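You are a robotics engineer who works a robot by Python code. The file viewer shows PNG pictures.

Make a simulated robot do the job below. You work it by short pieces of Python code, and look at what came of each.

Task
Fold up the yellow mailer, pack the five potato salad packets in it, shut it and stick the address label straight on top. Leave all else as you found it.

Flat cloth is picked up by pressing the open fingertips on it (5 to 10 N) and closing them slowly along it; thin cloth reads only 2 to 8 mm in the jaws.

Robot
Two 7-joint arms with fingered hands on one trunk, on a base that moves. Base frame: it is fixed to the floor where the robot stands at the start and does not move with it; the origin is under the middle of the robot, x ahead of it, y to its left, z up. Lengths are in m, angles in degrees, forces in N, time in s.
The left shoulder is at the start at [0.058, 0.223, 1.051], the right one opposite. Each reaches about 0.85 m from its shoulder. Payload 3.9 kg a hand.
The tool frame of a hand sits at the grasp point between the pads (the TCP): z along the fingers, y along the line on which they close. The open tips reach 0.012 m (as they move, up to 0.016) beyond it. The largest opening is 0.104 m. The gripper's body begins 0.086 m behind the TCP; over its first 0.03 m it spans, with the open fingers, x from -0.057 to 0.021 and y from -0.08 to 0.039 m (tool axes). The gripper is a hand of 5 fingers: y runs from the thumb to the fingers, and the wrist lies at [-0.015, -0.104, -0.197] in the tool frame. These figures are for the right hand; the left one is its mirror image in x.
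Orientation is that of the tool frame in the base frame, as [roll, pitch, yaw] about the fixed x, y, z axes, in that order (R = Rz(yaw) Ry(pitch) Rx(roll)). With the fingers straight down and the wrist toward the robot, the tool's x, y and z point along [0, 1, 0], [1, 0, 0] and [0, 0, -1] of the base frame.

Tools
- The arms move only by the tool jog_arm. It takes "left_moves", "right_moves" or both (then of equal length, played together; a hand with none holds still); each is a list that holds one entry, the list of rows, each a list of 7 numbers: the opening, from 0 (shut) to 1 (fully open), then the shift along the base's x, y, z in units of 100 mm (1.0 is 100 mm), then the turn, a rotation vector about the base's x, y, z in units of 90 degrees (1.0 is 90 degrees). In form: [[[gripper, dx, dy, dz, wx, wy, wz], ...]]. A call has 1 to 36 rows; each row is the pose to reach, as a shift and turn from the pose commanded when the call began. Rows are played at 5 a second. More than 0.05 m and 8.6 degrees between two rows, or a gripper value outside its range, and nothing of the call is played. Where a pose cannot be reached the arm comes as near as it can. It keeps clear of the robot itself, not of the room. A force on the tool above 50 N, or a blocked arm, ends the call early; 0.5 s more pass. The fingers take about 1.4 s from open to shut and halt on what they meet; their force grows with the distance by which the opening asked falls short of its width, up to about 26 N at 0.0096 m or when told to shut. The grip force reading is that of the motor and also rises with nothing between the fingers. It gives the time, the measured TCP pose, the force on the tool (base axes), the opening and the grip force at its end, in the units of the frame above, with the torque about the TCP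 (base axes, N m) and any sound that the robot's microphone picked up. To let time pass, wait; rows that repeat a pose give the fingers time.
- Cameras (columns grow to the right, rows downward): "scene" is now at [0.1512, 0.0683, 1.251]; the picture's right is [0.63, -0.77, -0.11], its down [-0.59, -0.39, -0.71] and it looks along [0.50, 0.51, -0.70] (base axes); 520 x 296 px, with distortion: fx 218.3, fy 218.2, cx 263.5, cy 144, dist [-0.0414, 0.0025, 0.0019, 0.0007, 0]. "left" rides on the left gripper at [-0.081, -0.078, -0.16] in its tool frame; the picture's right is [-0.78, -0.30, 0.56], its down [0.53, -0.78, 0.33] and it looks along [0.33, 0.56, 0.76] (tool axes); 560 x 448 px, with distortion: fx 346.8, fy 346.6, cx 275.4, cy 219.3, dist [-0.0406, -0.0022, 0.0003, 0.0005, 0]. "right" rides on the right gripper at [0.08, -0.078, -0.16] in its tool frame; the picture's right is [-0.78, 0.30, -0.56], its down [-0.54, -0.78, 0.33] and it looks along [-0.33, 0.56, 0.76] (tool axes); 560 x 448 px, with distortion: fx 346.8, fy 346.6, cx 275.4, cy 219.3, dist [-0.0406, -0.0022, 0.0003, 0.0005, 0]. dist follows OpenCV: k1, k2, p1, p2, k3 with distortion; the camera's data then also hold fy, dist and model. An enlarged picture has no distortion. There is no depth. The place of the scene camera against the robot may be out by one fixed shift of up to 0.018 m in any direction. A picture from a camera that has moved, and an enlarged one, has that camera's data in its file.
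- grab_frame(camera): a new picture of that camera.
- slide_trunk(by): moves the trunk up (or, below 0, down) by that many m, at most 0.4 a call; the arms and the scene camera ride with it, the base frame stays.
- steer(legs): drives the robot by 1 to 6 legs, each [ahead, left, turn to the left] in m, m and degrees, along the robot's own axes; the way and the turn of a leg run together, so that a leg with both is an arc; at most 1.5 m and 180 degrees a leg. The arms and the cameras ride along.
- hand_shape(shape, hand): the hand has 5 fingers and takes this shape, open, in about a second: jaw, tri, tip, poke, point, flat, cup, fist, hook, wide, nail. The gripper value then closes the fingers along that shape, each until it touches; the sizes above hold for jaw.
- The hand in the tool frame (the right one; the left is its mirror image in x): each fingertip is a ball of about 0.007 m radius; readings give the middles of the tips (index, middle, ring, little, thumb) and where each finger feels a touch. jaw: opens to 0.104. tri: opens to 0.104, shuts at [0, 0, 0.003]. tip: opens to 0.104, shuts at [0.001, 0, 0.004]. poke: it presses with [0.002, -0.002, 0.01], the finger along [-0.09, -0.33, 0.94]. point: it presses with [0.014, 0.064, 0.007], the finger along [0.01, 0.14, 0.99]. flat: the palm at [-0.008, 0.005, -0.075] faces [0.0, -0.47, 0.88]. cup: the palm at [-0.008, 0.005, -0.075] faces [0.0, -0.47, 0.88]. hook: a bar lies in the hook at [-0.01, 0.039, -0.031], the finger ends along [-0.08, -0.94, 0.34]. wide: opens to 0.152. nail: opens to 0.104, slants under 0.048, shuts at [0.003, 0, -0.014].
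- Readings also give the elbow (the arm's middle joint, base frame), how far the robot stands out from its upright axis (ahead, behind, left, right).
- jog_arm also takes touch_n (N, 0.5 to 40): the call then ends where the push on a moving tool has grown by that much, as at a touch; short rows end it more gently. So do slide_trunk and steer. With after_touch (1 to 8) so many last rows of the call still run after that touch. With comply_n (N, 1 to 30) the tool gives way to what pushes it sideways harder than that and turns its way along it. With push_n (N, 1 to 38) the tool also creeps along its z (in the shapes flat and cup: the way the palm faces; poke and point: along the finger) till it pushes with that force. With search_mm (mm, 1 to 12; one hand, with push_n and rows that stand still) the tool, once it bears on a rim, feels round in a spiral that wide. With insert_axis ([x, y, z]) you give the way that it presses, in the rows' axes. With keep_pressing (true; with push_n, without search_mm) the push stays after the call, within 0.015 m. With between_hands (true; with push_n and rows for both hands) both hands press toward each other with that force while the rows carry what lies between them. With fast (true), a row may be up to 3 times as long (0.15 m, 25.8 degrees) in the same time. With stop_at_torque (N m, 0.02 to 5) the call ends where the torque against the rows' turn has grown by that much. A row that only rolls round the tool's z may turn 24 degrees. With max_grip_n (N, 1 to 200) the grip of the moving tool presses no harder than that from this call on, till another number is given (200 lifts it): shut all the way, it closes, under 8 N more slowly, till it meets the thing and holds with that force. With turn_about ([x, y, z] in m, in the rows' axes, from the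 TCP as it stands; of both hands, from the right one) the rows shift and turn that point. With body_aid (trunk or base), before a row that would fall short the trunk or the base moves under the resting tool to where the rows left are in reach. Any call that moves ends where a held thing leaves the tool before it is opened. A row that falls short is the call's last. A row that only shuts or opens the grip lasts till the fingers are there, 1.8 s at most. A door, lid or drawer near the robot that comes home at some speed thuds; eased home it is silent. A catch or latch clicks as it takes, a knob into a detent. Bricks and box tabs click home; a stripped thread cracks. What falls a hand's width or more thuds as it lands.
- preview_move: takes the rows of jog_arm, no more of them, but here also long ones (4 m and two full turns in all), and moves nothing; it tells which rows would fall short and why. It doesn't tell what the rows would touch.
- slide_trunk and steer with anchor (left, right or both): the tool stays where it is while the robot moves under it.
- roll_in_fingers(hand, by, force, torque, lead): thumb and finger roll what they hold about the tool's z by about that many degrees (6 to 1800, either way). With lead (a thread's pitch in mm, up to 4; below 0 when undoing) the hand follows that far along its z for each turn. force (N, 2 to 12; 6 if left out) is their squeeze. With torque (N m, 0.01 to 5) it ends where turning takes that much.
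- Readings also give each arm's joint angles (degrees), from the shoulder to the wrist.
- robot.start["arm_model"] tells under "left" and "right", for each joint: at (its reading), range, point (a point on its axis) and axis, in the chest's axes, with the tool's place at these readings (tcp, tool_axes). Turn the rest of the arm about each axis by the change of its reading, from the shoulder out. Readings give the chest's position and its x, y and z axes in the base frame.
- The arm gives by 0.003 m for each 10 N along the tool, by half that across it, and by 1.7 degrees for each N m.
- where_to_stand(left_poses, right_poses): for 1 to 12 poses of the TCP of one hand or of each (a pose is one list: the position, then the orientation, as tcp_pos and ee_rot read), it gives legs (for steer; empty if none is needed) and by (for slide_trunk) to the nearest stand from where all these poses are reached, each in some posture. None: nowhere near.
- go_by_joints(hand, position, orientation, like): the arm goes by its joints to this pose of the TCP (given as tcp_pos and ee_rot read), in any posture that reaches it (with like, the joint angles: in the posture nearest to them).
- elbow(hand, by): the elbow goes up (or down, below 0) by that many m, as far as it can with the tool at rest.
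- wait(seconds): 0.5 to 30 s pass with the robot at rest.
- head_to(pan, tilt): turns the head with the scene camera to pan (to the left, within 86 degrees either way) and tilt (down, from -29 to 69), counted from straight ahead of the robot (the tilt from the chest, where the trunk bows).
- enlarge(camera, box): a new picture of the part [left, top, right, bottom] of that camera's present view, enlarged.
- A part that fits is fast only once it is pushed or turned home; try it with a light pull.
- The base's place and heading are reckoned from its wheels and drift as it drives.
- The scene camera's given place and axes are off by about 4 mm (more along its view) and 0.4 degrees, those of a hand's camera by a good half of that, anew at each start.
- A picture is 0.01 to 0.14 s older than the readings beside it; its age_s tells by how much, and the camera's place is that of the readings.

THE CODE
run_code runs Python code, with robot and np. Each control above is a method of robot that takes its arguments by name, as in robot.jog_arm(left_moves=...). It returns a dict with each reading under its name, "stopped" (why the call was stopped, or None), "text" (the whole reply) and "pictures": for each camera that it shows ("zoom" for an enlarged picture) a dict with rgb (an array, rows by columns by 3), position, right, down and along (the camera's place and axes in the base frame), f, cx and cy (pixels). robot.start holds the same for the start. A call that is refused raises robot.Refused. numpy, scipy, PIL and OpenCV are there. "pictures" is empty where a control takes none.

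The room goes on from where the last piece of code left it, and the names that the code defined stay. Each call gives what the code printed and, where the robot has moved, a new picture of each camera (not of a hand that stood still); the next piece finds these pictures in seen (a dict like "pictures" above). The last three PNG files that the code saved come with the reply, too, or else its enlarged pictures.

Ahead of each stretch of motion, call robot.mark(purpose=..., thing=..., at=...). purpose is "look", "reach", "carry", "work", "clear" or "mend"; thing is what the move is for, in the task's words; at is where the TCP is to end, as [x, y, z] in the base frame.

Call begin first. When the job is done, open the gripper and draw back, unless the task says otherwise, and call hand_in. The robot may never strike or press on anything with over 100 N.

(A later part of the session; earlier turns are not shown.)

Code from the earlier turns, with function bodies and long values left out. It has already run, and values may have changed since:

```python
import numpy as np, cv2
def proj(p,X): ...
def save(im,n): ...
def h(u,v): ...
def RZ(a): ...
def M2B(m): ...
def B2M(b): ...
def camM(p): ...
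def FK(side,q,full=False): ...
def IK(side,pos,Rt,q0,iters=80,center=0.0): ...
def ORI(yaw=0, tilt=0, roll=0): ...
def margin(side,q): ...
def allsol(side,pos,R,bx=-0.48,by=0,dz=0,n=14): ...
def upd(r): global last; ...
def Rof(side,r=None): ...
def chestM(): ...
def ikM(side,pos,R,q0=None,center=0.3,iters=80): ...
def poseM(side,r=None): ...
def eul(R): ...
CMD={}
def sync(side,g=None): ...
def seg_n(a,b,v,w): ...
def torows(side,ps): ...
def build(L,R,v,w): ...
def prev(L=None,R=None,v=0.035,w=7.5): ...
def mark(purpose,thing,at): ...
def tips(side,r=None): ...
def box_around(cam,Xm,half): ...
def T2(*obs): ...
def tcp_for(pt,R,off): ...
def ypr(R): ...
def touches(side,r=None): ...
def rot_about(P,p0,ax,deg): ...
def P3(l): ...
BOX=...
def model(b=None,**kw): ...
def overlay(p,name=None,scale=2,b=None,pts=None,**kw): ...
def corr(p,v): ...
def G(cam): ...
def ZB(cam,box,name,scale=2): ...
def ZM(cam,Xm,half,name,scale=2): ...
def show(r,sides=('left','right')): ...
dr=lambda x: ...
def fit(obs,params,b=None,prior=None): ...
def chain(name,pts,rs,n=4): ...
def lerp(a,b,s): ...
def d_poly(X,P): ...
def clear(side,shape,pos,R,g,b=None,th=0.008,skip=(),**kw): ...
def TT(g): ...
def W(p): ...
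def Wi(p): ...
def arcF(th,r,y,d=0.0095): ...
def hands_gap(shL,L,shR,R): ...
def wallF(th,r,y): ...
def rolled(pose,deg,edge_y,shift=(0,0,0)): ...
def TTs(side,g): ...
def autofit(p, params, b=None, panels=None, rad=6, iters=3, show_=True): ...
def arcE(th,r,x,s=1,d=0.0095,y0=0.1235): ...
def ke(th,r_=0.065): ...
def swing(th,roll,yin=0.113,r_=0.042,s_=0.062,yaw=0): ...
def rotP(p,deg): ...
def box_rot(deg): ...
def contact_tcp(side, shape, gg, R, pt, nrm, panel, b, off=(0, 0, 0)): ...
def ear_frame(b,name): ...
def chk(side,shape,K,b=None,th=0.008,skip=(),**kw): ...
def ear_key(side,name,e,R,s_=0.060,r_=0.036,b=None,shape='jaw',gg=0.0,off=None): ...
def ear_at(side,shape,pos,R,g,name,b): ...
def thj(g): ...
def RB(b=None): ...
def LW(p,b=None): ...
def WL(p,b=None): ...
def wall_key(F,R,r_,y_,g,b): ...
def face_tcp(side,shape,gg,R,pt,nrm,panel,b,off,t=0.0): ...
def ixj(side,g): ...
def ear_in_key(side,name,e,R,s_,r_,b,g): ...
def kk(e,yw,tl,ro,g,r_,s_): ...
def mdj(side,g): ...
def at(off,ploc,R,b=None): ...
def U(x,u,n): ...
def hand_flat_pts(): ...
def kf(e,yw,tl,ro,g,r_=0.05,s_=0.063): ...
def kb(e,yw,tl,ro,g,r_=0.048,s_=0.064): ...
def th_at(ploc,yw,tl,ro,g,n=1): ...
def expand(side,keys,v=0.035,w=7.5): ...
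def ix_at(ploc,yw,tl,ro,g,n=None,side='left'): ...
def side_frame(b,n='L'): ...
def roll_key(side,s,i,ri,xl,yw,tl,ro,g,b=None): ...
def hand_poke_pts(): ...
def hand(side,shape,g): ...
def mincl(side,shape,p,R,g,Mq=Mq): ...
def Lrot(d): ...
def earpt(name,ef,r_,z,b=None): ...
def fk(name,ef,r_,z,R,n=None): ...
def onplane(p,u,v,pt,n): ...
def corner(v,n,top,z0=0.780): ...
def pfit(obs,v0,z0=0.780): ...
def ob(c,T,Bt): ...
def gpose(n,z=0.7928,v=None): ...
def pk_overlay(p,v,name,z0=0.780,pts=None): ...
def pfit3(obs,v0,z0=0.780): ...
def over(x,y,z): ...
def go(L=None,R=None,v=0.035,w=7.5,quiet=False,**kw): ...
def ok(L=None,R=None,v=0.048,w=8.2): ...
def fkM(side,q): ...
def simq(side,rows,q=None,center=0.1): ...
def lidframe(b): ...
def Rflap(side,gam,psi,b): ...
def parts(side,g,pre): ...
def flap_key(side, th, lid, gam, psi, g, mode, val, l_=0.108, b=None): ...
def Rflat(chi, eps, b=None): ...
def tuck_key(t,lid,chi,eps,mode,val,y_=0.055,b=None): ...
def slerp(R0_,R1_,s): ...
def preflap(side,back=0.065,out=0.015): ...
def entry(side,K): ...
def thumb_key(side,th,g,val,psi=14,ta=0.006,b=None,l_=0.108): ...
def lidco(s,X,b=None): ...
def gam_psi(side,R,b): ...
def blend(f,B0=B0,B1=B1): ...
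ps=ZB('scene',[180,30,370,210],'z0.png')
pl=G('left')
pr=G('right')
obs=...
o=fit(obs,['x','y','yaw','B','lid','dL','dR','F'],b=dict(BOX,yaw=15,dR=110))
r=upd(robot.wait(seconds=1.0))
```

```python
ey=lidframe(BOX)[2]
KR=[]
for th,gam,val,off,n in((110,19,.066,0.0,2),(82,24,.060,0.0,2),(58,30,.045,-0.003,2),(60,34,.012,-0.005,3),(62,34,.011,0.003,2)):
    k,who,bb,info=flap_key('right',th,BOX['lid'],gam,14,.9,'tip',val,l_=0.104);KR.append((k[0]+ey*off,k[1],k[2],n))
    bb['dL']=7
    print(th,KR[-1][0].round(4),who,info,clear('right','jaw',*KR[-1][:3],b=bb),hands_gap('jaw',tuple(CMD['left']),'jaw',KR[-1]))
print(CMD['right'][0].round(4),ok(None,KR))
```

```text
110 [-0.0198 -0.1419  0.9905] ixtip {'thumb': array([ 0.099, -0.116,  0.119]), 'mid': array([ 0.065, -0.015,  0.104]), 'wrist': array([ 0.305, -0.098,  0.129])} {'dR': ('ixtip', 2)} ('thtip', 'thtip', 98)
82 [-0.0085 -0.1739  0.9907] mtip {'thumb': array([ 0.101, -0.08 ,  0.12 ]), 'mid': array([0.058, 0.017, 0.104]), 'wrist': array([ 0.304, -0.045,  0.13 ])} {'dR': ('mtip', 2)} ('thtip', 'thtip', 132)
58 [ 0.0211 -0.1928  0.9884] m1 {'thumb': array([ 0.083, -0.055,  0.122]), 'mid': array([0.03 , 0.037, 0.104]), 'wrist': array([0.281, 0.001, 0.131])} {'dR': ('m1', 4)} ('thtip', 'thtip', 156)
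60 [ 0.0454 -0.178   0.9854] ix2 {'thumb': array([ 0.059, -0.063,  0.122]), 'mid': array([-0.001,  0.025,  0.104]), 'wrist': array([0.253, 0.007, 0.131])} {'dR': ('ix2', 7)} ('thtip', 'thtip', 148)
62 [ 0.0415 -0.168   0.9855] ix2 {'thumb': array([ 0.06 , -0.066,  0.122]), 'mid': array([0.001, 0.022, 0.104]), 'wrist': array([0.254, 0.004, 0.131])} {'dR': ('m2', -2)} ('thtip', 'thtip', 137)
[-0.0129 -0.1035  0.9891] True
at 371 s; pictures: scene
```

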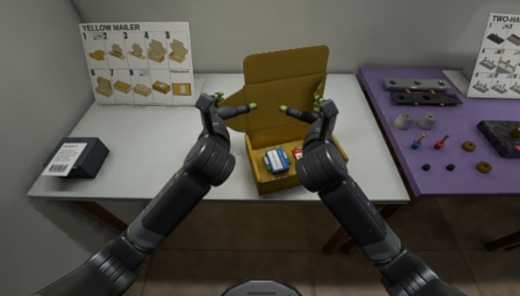

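```python
KR=[]
for th,gam,val,off,n in((110,19,.066,0.0,2),(82,24,.060,0.0,2),(62,30,.042,-0.003,2),(74,35,.013,-0.006,3),(77,35,.012,0.004,2)):
    k,who,bb,info=flap_key('right',th,BOX['lid'],gam,14,.9,'tip',val,l_=0.104);KR.append((k[0]+ey*off,k[1],k[2],n))
    bb['dL']=7
    print(th,KR[-1][0].round(4),who,info,clear('right','jaw',*KR[-1][:3],b=bb))
assert ok(None,KR)
mark('mend','dust flaps of the mailer',KR[-1][0])
r=go(None,KR)
ps=ZB('scene',[180,30,370,210],'z0.png');pl=G('left');pr=G('right')
overlay(ps,'s.png',dR=77);overlay(pr,'r.png',dR=77)
for s in('left','right'):
    print(s,[lidco(s,X) for X in tips(s)]);print('  touch',[lidco(s,X) for X in touches(s) if X is not None])
```

```text
110 [-0.0198 -0.1419  0.9905] ixtip {'thumb': array([ 0.099, -0.116,  0.119]), 'mid': array([ 0.065, -0.015,  0.104]), 'wrist': array([ 0.305, -0.098,  0.129])} {'dR': ('ixtip', 2)}
82 [-0.0085 -0.1739  0.9907] mtip {'thumb': array([ 0.101, -0.08 ,  0.12 ]), 'mid': array([0.058, 0.017, 0.104]), 'wrist': array([ 0.304, -0.045,  0.13 ])} {'dR': ('mtip', 2)}
62 [ 0.0193 -0.1882  0.9884] m1 {'thumb': array([ 0.084, -0.06 ,  0.122]), 'mid': array([0.031, 0.032, 0.104]), 'wrist': array([ 0.282, -0.004,  0.131])} {'dR': ('m1', 4)}
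74 [ 0.0313 -0.1697  0.9869] mtip {'thumb': array([ 0.071, -0.075,  0.123]), 'mid': array([0.01 , 0.012, 0.104]), 'wrist': array([ 0.264, -0.002,  0.131])} {'dR': ('mtip', 7)}
77 [ 0.0288 -0.1593  0.9868] mtip {'thumb': array([ 0.071, -0.076,  0.123]), 'mid': array([0.01 , 0.011, 0.104]), 'wrist': array([ 0.263, -0.003,  0.131])} {'lid': ('ixtip', 3), 'dR': ('mtip', -2)}
  off right [-0.0012 -0.0017 -0.0014] 0.5
t 373.9 stopped None
right M [ 0.0276 -0.1609  0.9854] [-73.8, -34.0, 76.4] F [ 0.8 -1.1  0.8] open 0.0946 grip 0.2 q [28, 38, -30, 113, 8, -44, 128]
   index [ 0.0722 -0.1927  0.9841] thumb [-0.0115 -0.1244  0.9919]
   touch right [None, [0.0664, -0.1874, 0.9668], None, None, None]
left [[-0.028, 0.057, 0.133], [-0.024, 0.058, 0.116], [-0.02, 0.063, 0.099], [-0.008, 0.076, 0.087], [0.056, -0.014, 0.132]]
Traceback (most recent call last):
  File "code251", line 12, in <module>
    print(s,[lidco(s,X) for X in tips(s)]);print('  touch',[lidco(s,X) for X in touches(s) if X is not None])
                                                                                ~~~~~~~^^^
TypeError: 'NoneType' object is not iterable
at 374 s; pictures: scene, right, z0.png, s.png, r.png
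```

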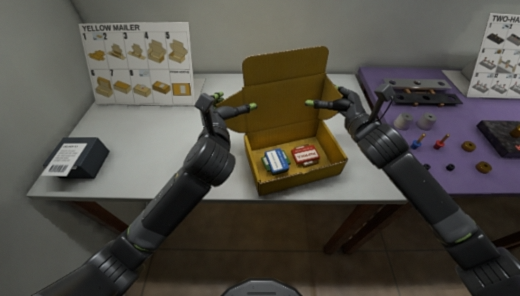

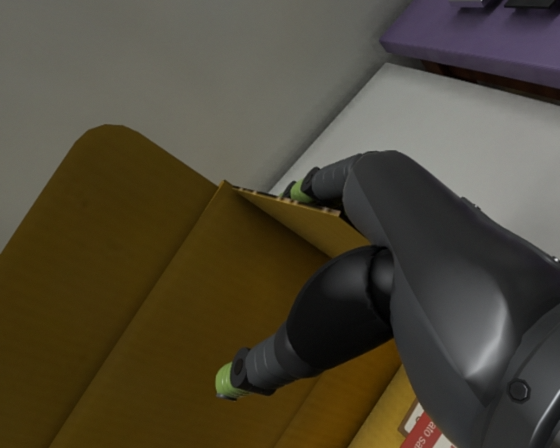

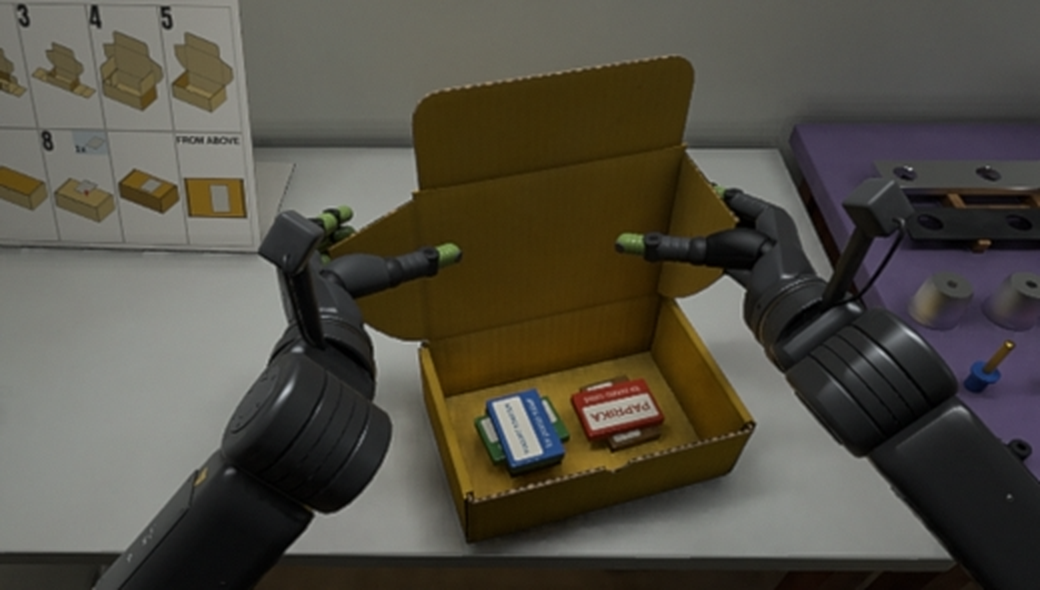

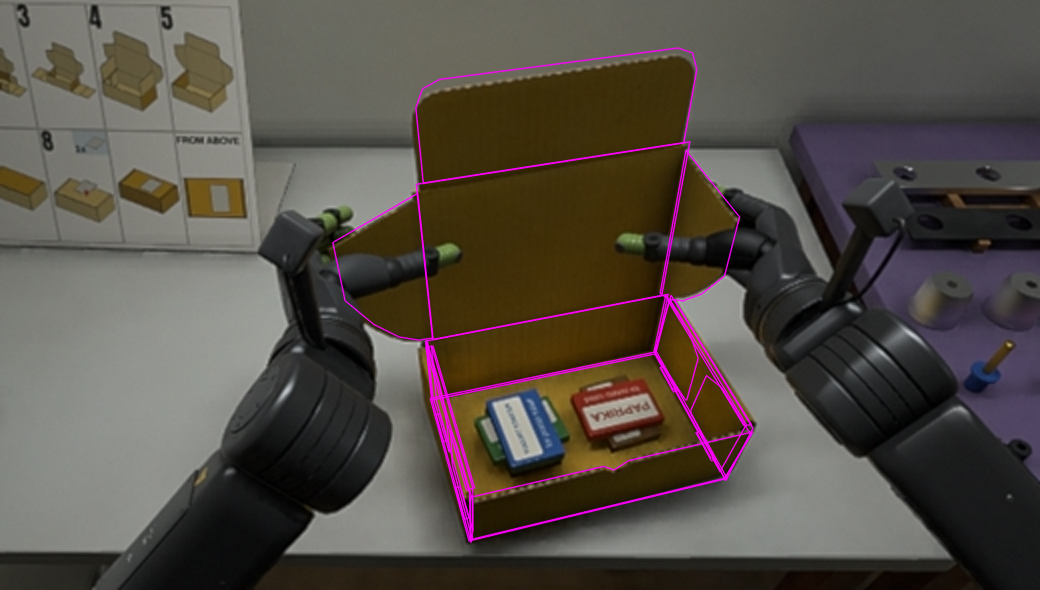

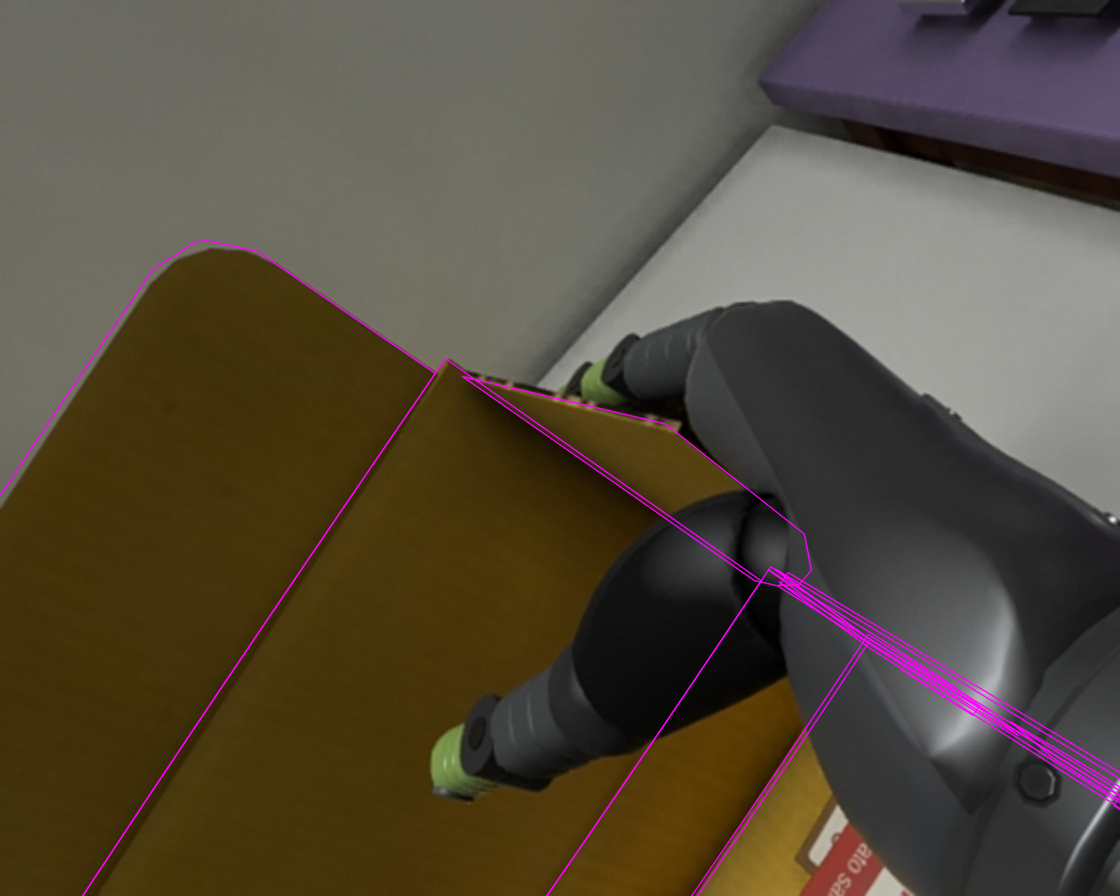

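```python
def touchl(s):
    t=touches(s);return [] if t is None else [lidco(s,X) for X in t if X is not None]
ps=ZB('scene',[180,30,370,210],'z0.png');pl=G('left');pr=G('right')
overlay(pl,'l.png',dR=77)
```

```text
at 374 s; pictures: z0.png, l.png
```

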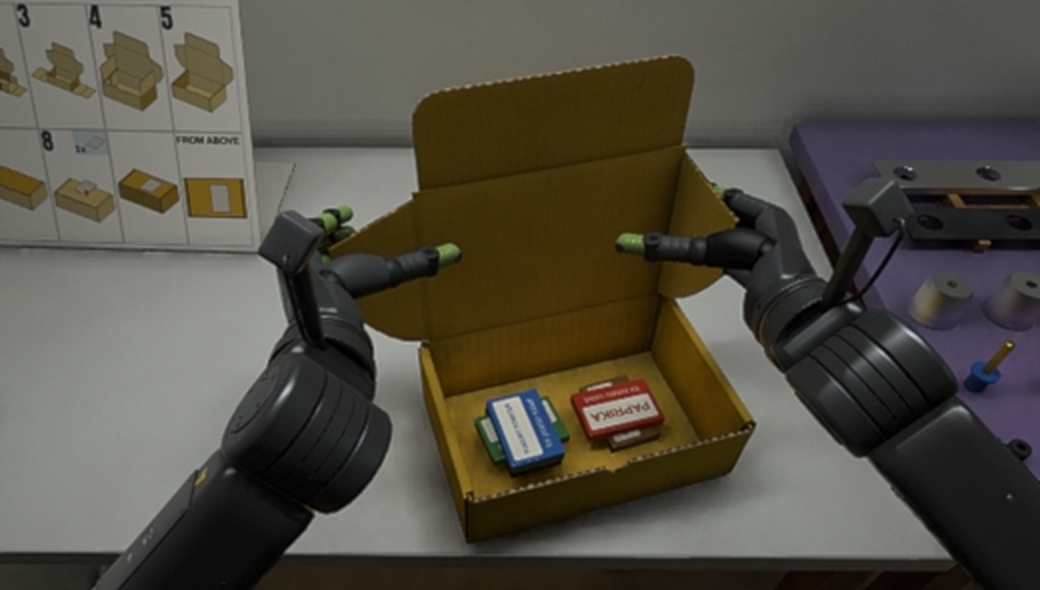

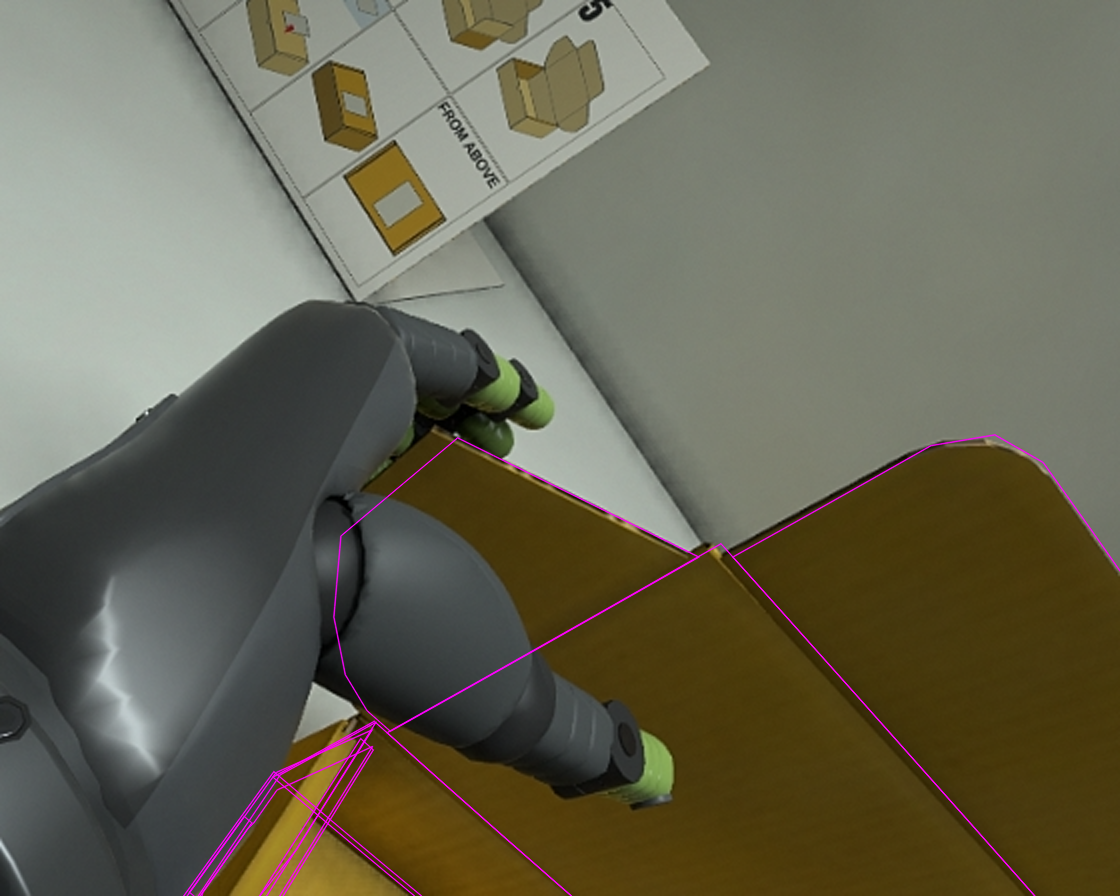

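```python
obs=[(ps,(413,193),'lid',1),(ps,(685,145),'lid',2),(ps,(428,341),'lid',0),(ps,(468,543),'front',0),(ps,(469,501),'front',1),(ps,(445,397),'back',0),(ps,(755,427),'front',5),(ps,(727,475),'front',6),(ps,(738,222),'dR',5),
(pl,(711,546),'lid',1),(pl,(434,430),'dL',5),(pr,(449,360),'lid',2),(pr,(680,428),'dR',5)]
o=fit(obs,['x','y','yaw','B','lid','dL','dR','F'],b=dict(BOX,dR=77));BOX.update(o)
for s in('left','right'):
    print(s,gam_psi(s,CMD[s][1],BOX),[lidco(s,X) for X in tips(s)],touchl(s),clear(s,'jaw',*poseM(s),0.9,th=0.012))
kl,who,_,i1=flap_key('left',BOX['dL'],BOX['lid'],49,14,.9,'edge',.034,l_=0.117);print(CMD['left'][0]-kl[0],who,i1)
kr,who,_,i2=flap_key('right',BOX['dR'],BOX['lid'],35,14,.9,'tip',.009,l_=0.104);print(CMD['right'][0]-kr[0],who,i2)
```

```text
{'x': -0.0536, 'y': -0.0958, 'yaw': 16.5164, 'B': 78.8569, 'lid': 7.9599, 'dL': 4.4061, 'dR': 74.3452, 'F': 87.9972} res [ 0.4 -1.8  1.1 -0.7  0.3 -1.9  1.6  0.   1.  -0.6 -7.5  2.9 -1.7  1.5
 -1.4  1.2  0.3 -0.6 -0.4  2.2  4.5  2.7 -3.2  4.1 -0.3 -0. ]
left [49.9 14.3] [[-0.033, 0.054, 0.132], [-0.029, 0.055, 0.115], [-0.023, 0.059, 0.098], [-0.01, 0.073, 0.088], [0.052, -0.016, 0.136]] [] {'dL': ('m2', -2)}
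right [34. 14.] [[0.01, 0.012, 0.121], [0.013, 0.012, 0.105], [0.02, 0.014, 0.088], [0.036, 0.022, 0.076], [0.071, -0.077, 0.126]] [[0.013, 0.005, 0.104]] {'lid': ('ixtip', 8), 'dR': ('mtip', 0)}
[-0.00111269 -0.00473691 -0.00106611] r1 {'thumb': array([ 0.049, -0.011,  0.139]), 'mid': array([-0.029,  0.058,  0.113]), 'wrist': array([0.218, 0.107, 0.156])}
[-0.00467792  0.00014293  0.00151853] mtip {'thumb': array([ 0.066, -0.076,  0.127]), 'mid': array([0.006, 0.011, 0.104]), 'wrist': array([ 0.257, -0.003,  0.148])}
at 374 s; pictures: none, as the robot has not moved
```

```python
obs2=[o_ for o_ in obs if o_[2]!='back']
o=fit(obs2,['x','y','yaw','B','lid','dL','dR','F'],b=dict(BOX,B=85,lid=0));
o2=fit(obs2,['x','y','yaw','lid','dL','dR','F'],b=dict(BOX,B=85,lid=0));BOX.update(o2);BOX['B']=85
overlay(ps,'s.png')
for s in('left','right'):
    print(s,gam_psi(s,CMD[s][1],BOX),[lidco(s,X) for X in tips(s)],touchl(s),clear(s,'jaw',*poseM(s),0.9,th=0.012))
kl,who,_,i1=flap_key('left',BOX['dL'],BOX['lid'],49,14,.9,'edge',.034,l_=0.117);print(CMD['left'][0]-kl[0],who,i1)
kr,who,_,i2=flap_key('right',BOX['dR'],BOX['lid'],35,14,.9,'tip',.009,l_=0.104);print(CMD['right'][0]-kr[0],who,i2)
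```

```text
{'x': -0.0539, 'y': -0.0954, 'yaw': 16.5077, 'B': 79.6873, 'lid': 6.8415, 'dL': 4.2442, 'dR': 74.1045, 'F': 88.0191} res [ 0.2 -1.7  1.  -0.6  0.2 -1.4  1.4  0.1  0.7 -0.5 -1.9  1.6 -1.6  1.3
  0.4 -0.6 -0.8  2.1  3.8  2.3 -3.5  4.7 -0.4  0. ]
{'x': -0.0524, 'y': -0.0945, 'yaw': 16.3433, 'lid': -0.0679, 'dL': 3.6458, 'dR': 74.4078, 'F': 86.8284} res [ 0.2 -1.6  1.5 -0.4  0.7  0.3  0.7 -0.8  0.2 -0.5 -2.2  1.9 -2.3  0.8
  1.4 -0.9 -0.2  2.7  3.5  2.2 -3.6  4.8 -1.  -0. ]
left [49.8 14.3] [[-0.035, 0.053, 0.132], [-0.032, 0.054, 0.115], [-0.026, 0.059, 0.098], [-0.014, 0.073, 0.087], [0.049, -0.017, 0.134]] [] {'dL': ('m2', -1)}
right [34.2 14. ] [[0.006, 0.013, 0.12], [0.009, 0.012, 0.104], [0.015, 0.014, 0.086], [0.031, 0.022, 0.074], [0.068, -0.076, 0.123]] [[0.009, 0.006, 0.103]] {'lid': ('ixtip', 6), 'dR': ('mtip', 2)}
[ 0.00121339 -0.00440122 -0.00178665] r1 {'thumb': array([ 0.049, -0.011,  0.137]), 'mid': array([-0.03 ,  0.058,  0.114]), 'wrist': array([0.218, 0.107, 0.148])}
[-0.00059494  0.00059123  0.00026845] mtip {'thumb': array([ 0.067, -0.076,  0.125]), 'mid': array([0.006, 0.011, 0.104]), 'wrist': array([ 0.259, -0.003,  0.14 ])}
at 374 s; pictures: s.png
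```

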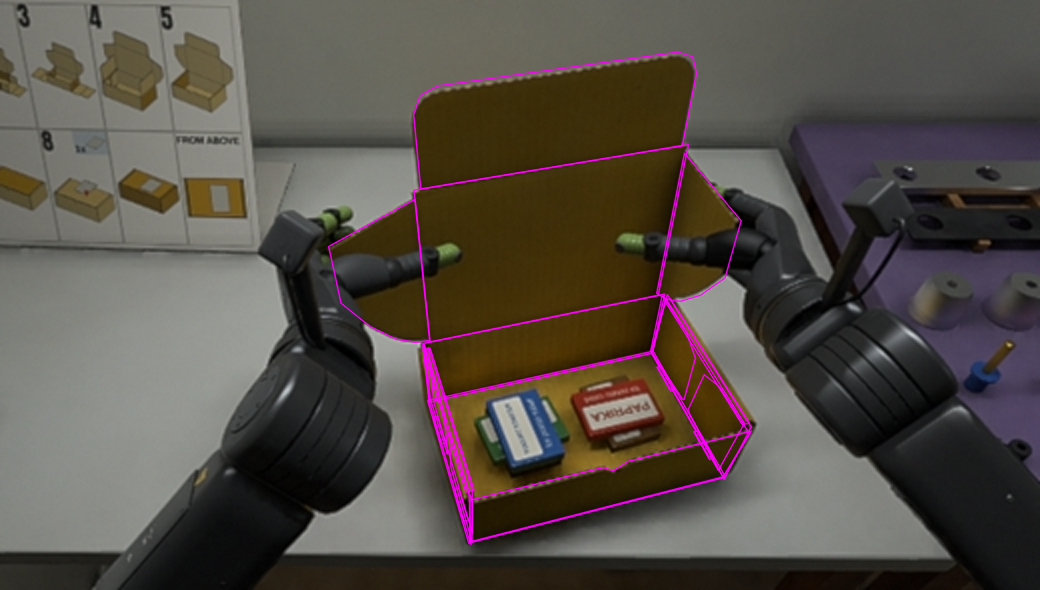

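```python
B0=dict(BOX);B1=dict(BOX,x=-0.026,y=-0.02,yaw=-3.0)
SEQ=[(0.0,4,48,.9,.035,.005,.002,2),(0.3,5,41,.88,.034,.006,.003,3),(0.65,6,32,.84,.034,.005,.003,3),(0.95,7,22,.8,.033,.004,.003,3),
     (1.0,16,13,.8,.033,.004,.003,2),(1.0,27,4,.8,.033,.004,.003,2),(1.0,38,-3,.8,.033,.004,.003,2)]
KL=[];KR=[]
for f,th,gam,g_,val,oL,oR,n in SEQ:
    b=blend(f,B0,B1);ey=lidframe(b)[2]
    k,who,bb,info=flap_key('left',th,b['lid'],gam,14,g_,'edge',val,l_=0.110,b=b);KL.append((k[0]-ey*oL,k[1],k[2],n))
    k2,who2,bb2,info2=flap_key('right',75,b['lid'],34,14,.9,'tip',.009,l_=0.104,b=b);KR.append((k2[0]+ey*oR,k2[1],k2[2],n))
    bb.update(dR=75)
    print(th,KL[-1][0].round(4),who,info['thumb'],KR[-1][0].round(4),hands_gap('jaw',KL[-1],'jaw',KR[-1]),clear('left','jaw',*k,b=bb))
print(CMD['left'][0].round(4),CMD['right'][0].round(4))
assert ok(KL,KR)
mark('mend','dust flaps of the mailer',KL[-1][0])
r=go(KL,KR)
ps=ZB('scene',[180,30,370,210],'z0.png');pl=G('left');pr=G('right')
overlay(ps,'s.png',b=B1,dL=38,dR=75);overlay(pl,'l.png',b=B1,dL=38,dR=75);overlay(pr,'r.png',b=B1,dL=38,dR=75)
```

```text
4 [-0.0058  0.0616  0.9877] r1 [ 0.048 -0.013  0.13 ] [ 0.0292 -0.1571  0.9864] ('thtip', 'thtip', 122) {'dL': ('r1', 0)}
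5 [0.0214 0.0783 0.9862] m1 [ 0.038 -0.016  0.128] [ 0.0302 -0.1417  0.9864] ('thtip', 'thtip', 118) {'dL': ('r1', 1)}
6 [0.0538 0.0974 0.9841] m1 [ 0.024 -0.019  0.125] [ 0.0307 -0.124   0.9864] ('thtip', 'thtip', 120) {'dL': ('m1', 0)}
7 [0.0815 0.113  0.982 ] m1 [ 0.01  -0.018  0.122] [ 0.0304 -0.1079  0.9864] ('thtip', 'thtip', 126) {'lid': ('thtip', 1), 'dL': ('m1', -1)}
16 [0.0806 0.1154 0.9811] m1 [ 0.007 -0.02   0.119] [ 0.0303 -0.1052  0.9864] ('wristbase', 'wristbase', 99) {'lid': ('thtip', -1), 'dL': ('m1', 0)}
27 [0.0736 0.1143 0.9804] ix1 [ 0.006 -0.022  0.117] [ 0.0303 -0.1052  0.9864] ('wristbase', 'wristbase', 67) {'lid': ('thtip', -2), 'dL': ('m1', 0)}
38 [0.066  0.1112 0.9802] ix1 [ 0.008 -0.025  0.115] [ 0.0303 -0.1052  0.9864] ('wristbase', 'wrist0', 41) {'lid': ('thtip', -1), 'dL': ('ix2', 1)}
[-0.0066  0.0628  0.9932] [ 0.0288 -0.1593  0.9868]
t 377.7 stopped None
left M [0.0671 0.1118 0.9812] [87.4, 2.4, -75.9] F [-0.6  3.8  1.8] open 0.0811 grip 0.1 q [38, 0, -41, 89, -53, -89, 146]
   index [0.0729 0.1586 0.9868] thumb [0.0697 0.0643 0.9815]
right M [ 0.0306 -0.1049  0.9853] [-91.9, -32.4, 76.3] F [ 0.6 -2.9 -1.4] open 0.0937 grip 0.0 q [27, 15, -34, 113, -26, -68, 135]
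   index [ 0.0619 -0.1497  0.9842] thumb [ 0.0061 -0.0573  0.9915]
   touch left [[0.0522, 0.1543, 0.9937], None, None, [0.0394, 0.1536, 0.9443], [0.0788, 0.0585, 0.9821]]
   touch right [[0.063, -0.144, 0.9827], [0.0597, -0.1443, 0.9663], None, None, None]
at 378 s; pictures: scene, right, left, s.png, l.png, r.png
```

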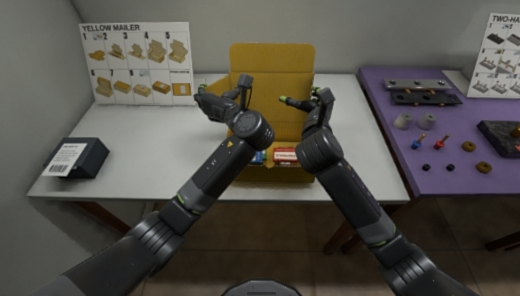

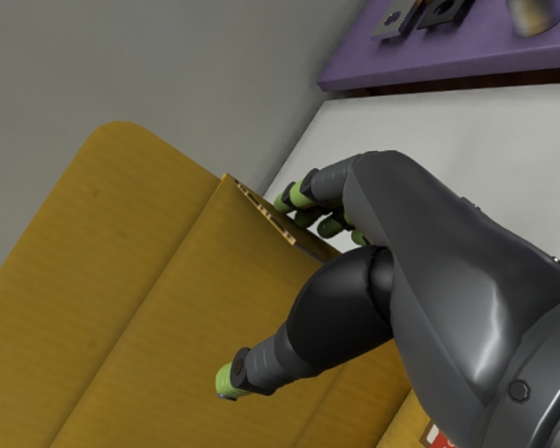

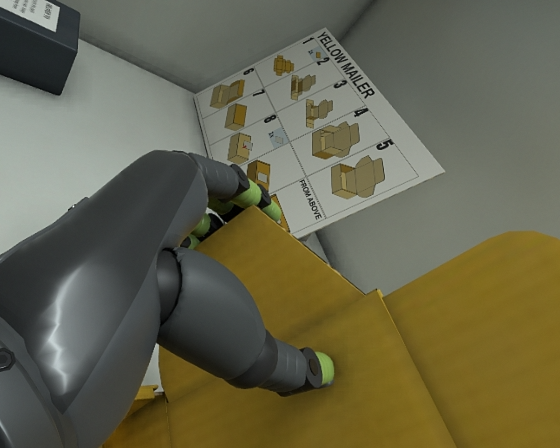

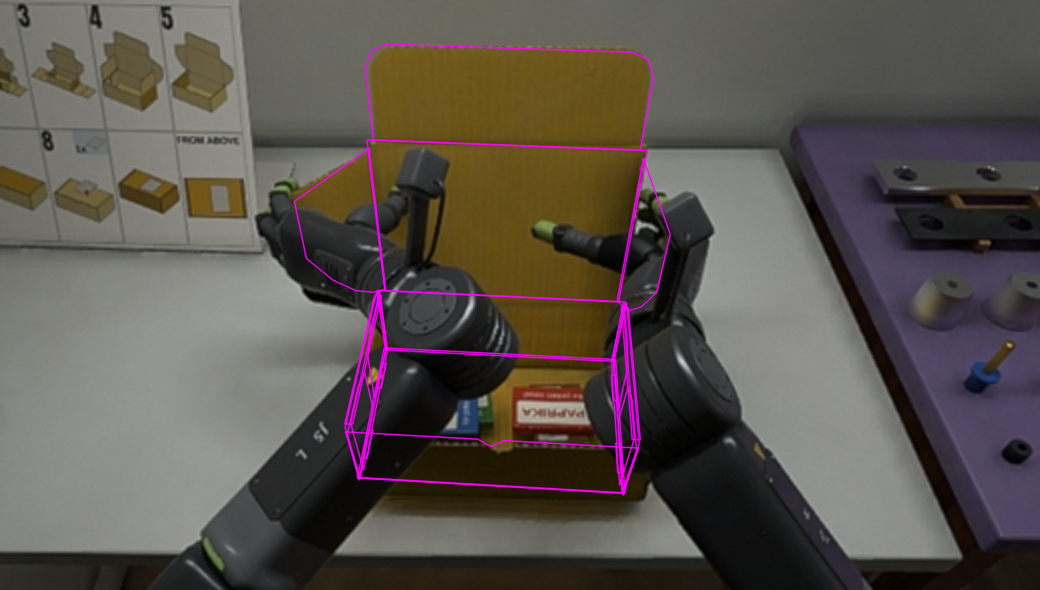

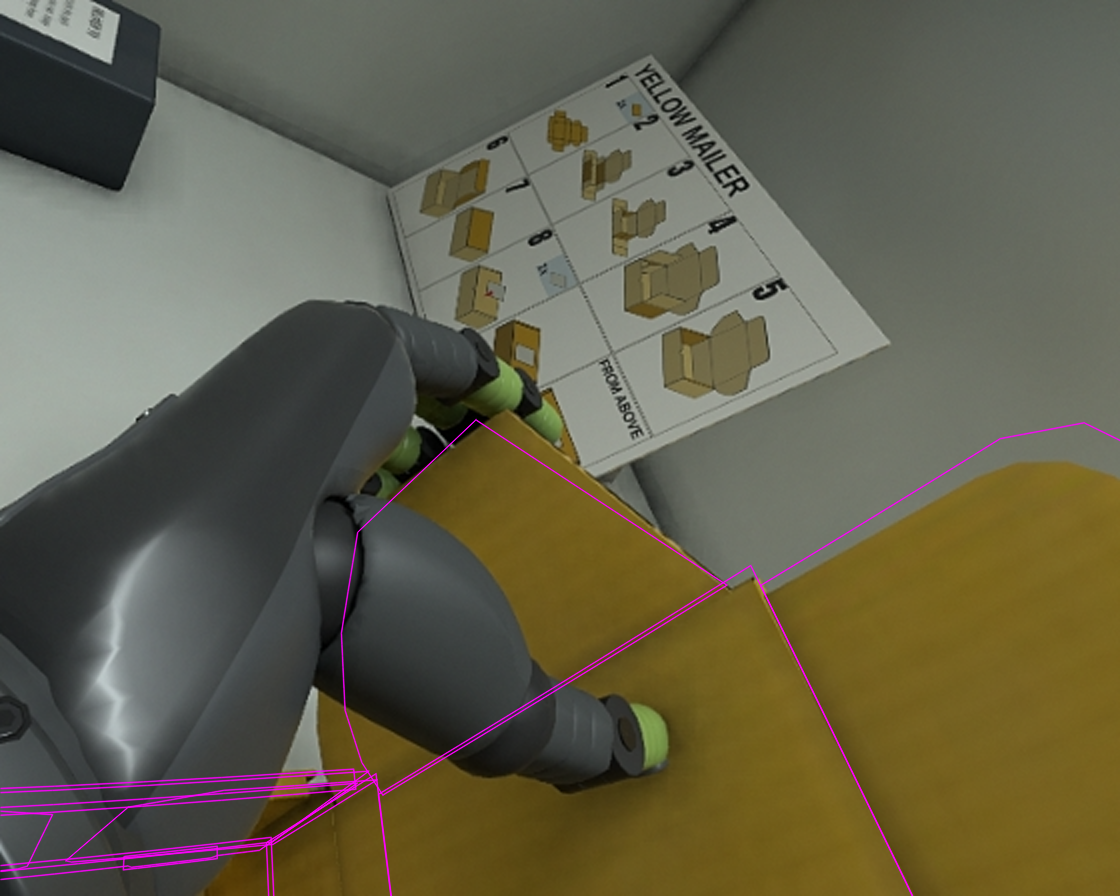

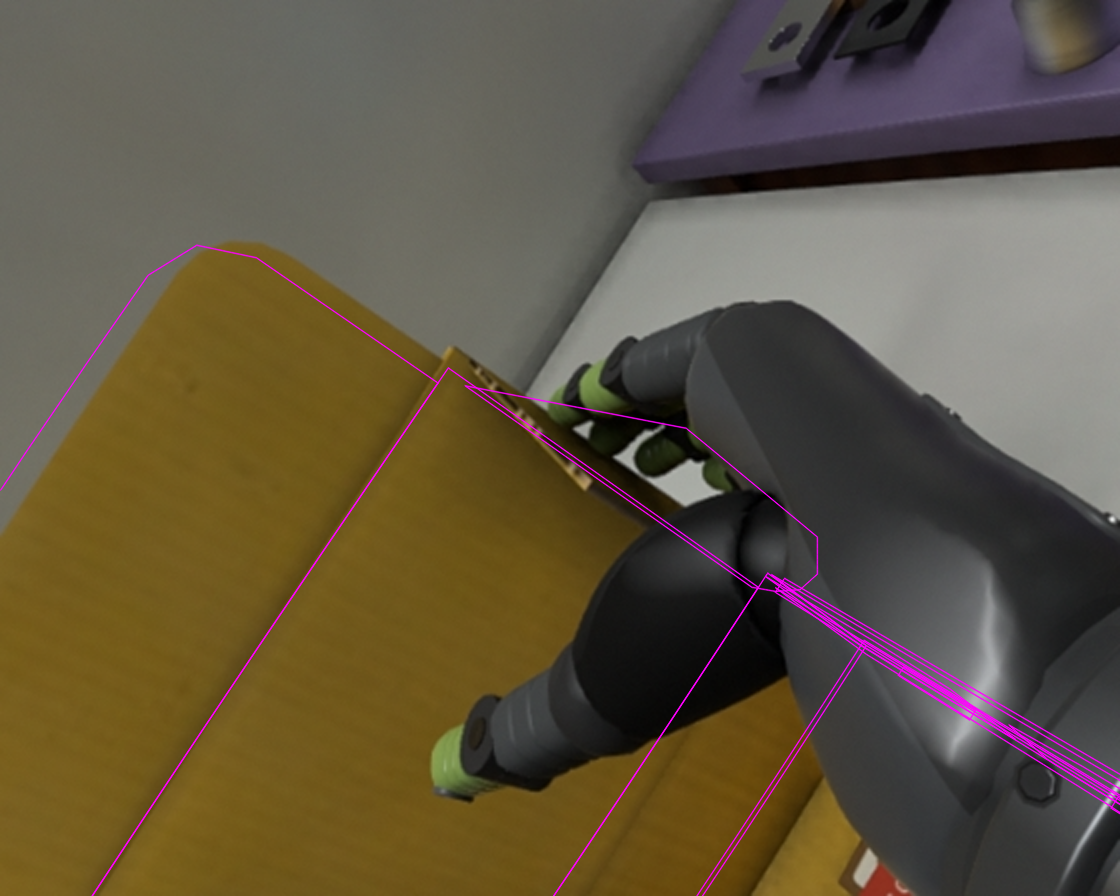

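```python
ps=ZB('scene',[180,30,370,210],'z0.png');pl=G('left');pr=G('right')
obs=[(ps,(368,141),'lid',1),(ps,(644,148),'lid',2),(ps,(646,500),'front',6),(ps,(502,451),'front',3),
(pl,(753,579),'lid',1),(pl,(511,411),'dL',5),(pl,(336,796),'lid',0),(pr,(452,347),'lid',2),(pr,(588,488),'dR',5)]
o=fit(obs,['x','y','yaw','lid','dL','dR'],b=dict(B1,dL=25,dR=100))
o=fit(obs,['x','y','yaw','lid','dL','dR','roll'],b=dict(B1,dL=25,dR=100));b=dict(B1,**o)
overlay(ps,'s.png',b=b);overlay(pl,'l.png',b=b)
for s in('left','right'):
    print(s,gam_psi(s,CMD[s][1],b),[lidco(s,X,b) for X in tips(s)],[lidco(s,X,b) for X in touches(s) if X is not None])
```

```text
{'x': -0.0367, 'y': -0.0271, 'yaw': -0.3685, 'lid': -6.7389, 'dL': 20.9782, 'dR': 98.7954} res [ 1.  -0.3  1.5 -2.2 -5.5 -1.3  0.6  2.9 -0.2  0.2 -0.1  1.8  0.8  6.6
 -4.6  5.9  1.1  0.8]
{'x': -0.0354, 'y': -0.0269, 'yaw': 1.1408, 'lid': -6.1509, 'dL': 19.2742, 'dR': 101.1897, 'roll': 1.192} res [ 1.6 -0.6  2.  -2.  -5.  -2.8  2.6  2.3  2.   0.2  0.1 -1.4 -0.2  4.7
 -2.3  5.1  1.3  1. ]
left [ 1. 14.] [[-0.001, 0.071, 0.122], [-0.0, 0.071, 0.105], [0.005, 0.066, 0.087], [0.02, 0.072, 0.075], [0.003, -0.023, 0.117]] [[0.021, 0.067, 0.125], [0.024, 0.066, 0.074], [-0.005, -0.029, 0.12]]
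right [30. 14.] [[0.017, 0.004, 0.122], [0.017, 0.004, 0.105], [0.022, 0.006, 0.087], [0.037, 0.012, 0.074], [0.071, -0.09, 0.117]] [[0.015, -0.002, 0.121], [0.015, -0.001, 0.104]]
at 378 s; pictures: z0.png, s.png, l.png
```

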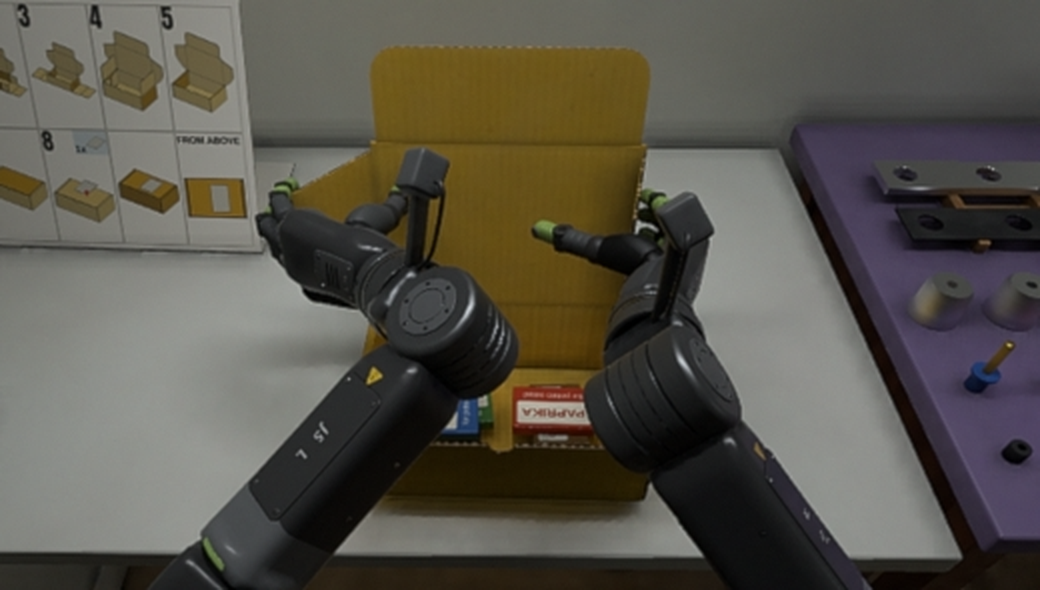

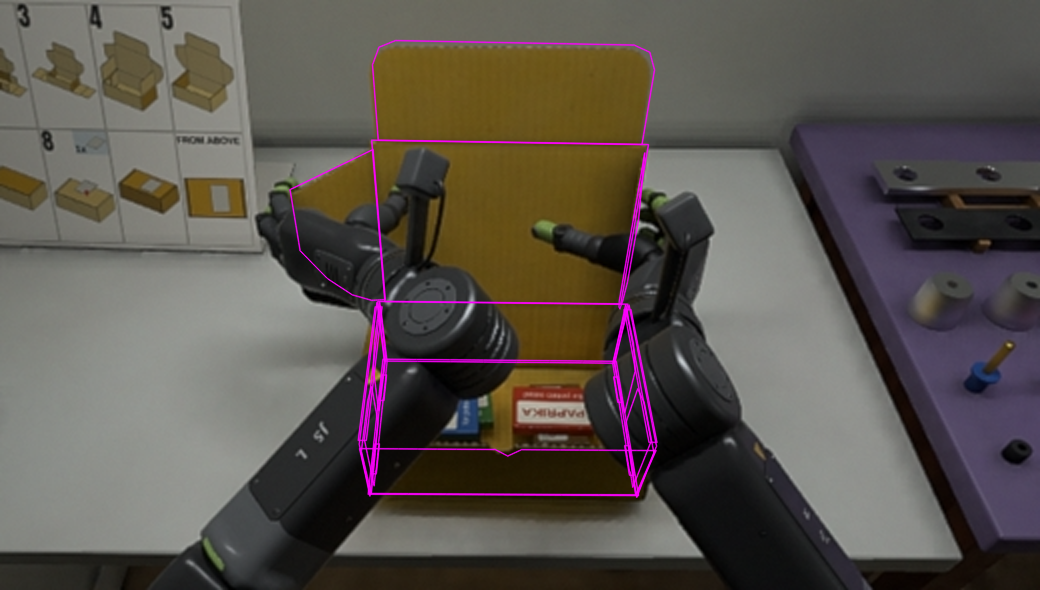

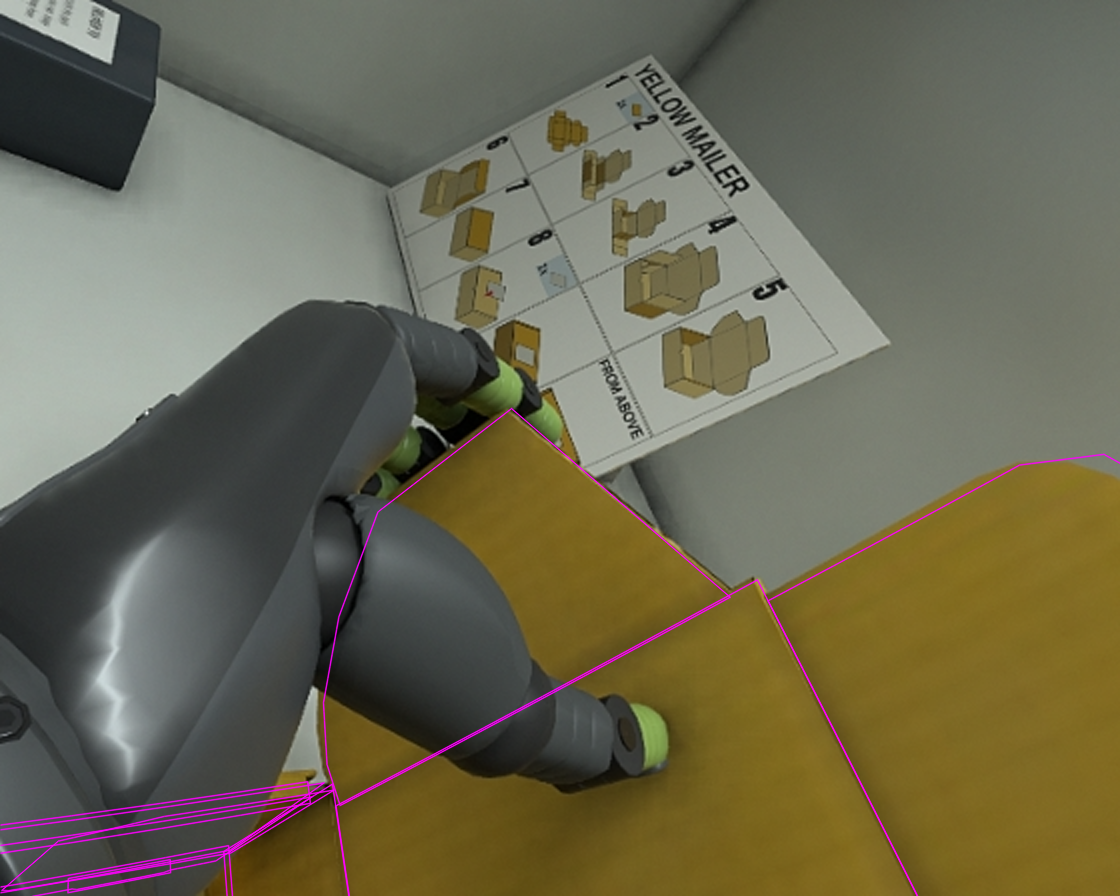

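```python
z1=ZB('left',[120,365,200,429],'z1.png')
r=upd(robot.wait(seconds=0.6));show(r,['left','right']);print(r['left_moment'],r['right_moment'])
```

```text
t 378.3 stopped None
left M [0.0671 0.1121 0.981 ] [87.9, 2.2, -75.8] F [-2.   4.2  1.2] open 0.0809 grip 0.5 q [38, 0, -41, 88, -53, -89, 146]
   index [0.0728 0.1589 0.9865] thumb [0.0699 0.0647 0.9813]
right M [ 0.0305 -0.105   0.9854] [-91.4, -31.9, 76.3] F [ 0.2 -5.1 -0.2] open 0.0933 grip 0.0 q [27, 15, -34, 113, -26, -68, 135]
   index [ 0.0618 -0.1499  0.9844] thumb [ 0.0062 -0.0573  0.9915]
   touch left [[0.0519, 0.1543, 0.9934], None, None, [0.0392, 0.1537, 0.9444], [0.079, 0.0588, 0.9822]]
   touch right [[0.0641, -0.1435, 0.9842], [0.0592, -0.1431, 0.9676], None, None, None]
  > left_mean force: [-2.72, 2.5, 1.61]
  > right_mean force: [2.4, -3.15, -1.16]
[0.1, 0.11, -0.11] [0.01, -0.02, -0.12]
at 378 s; pictures: scene, z1.png
```

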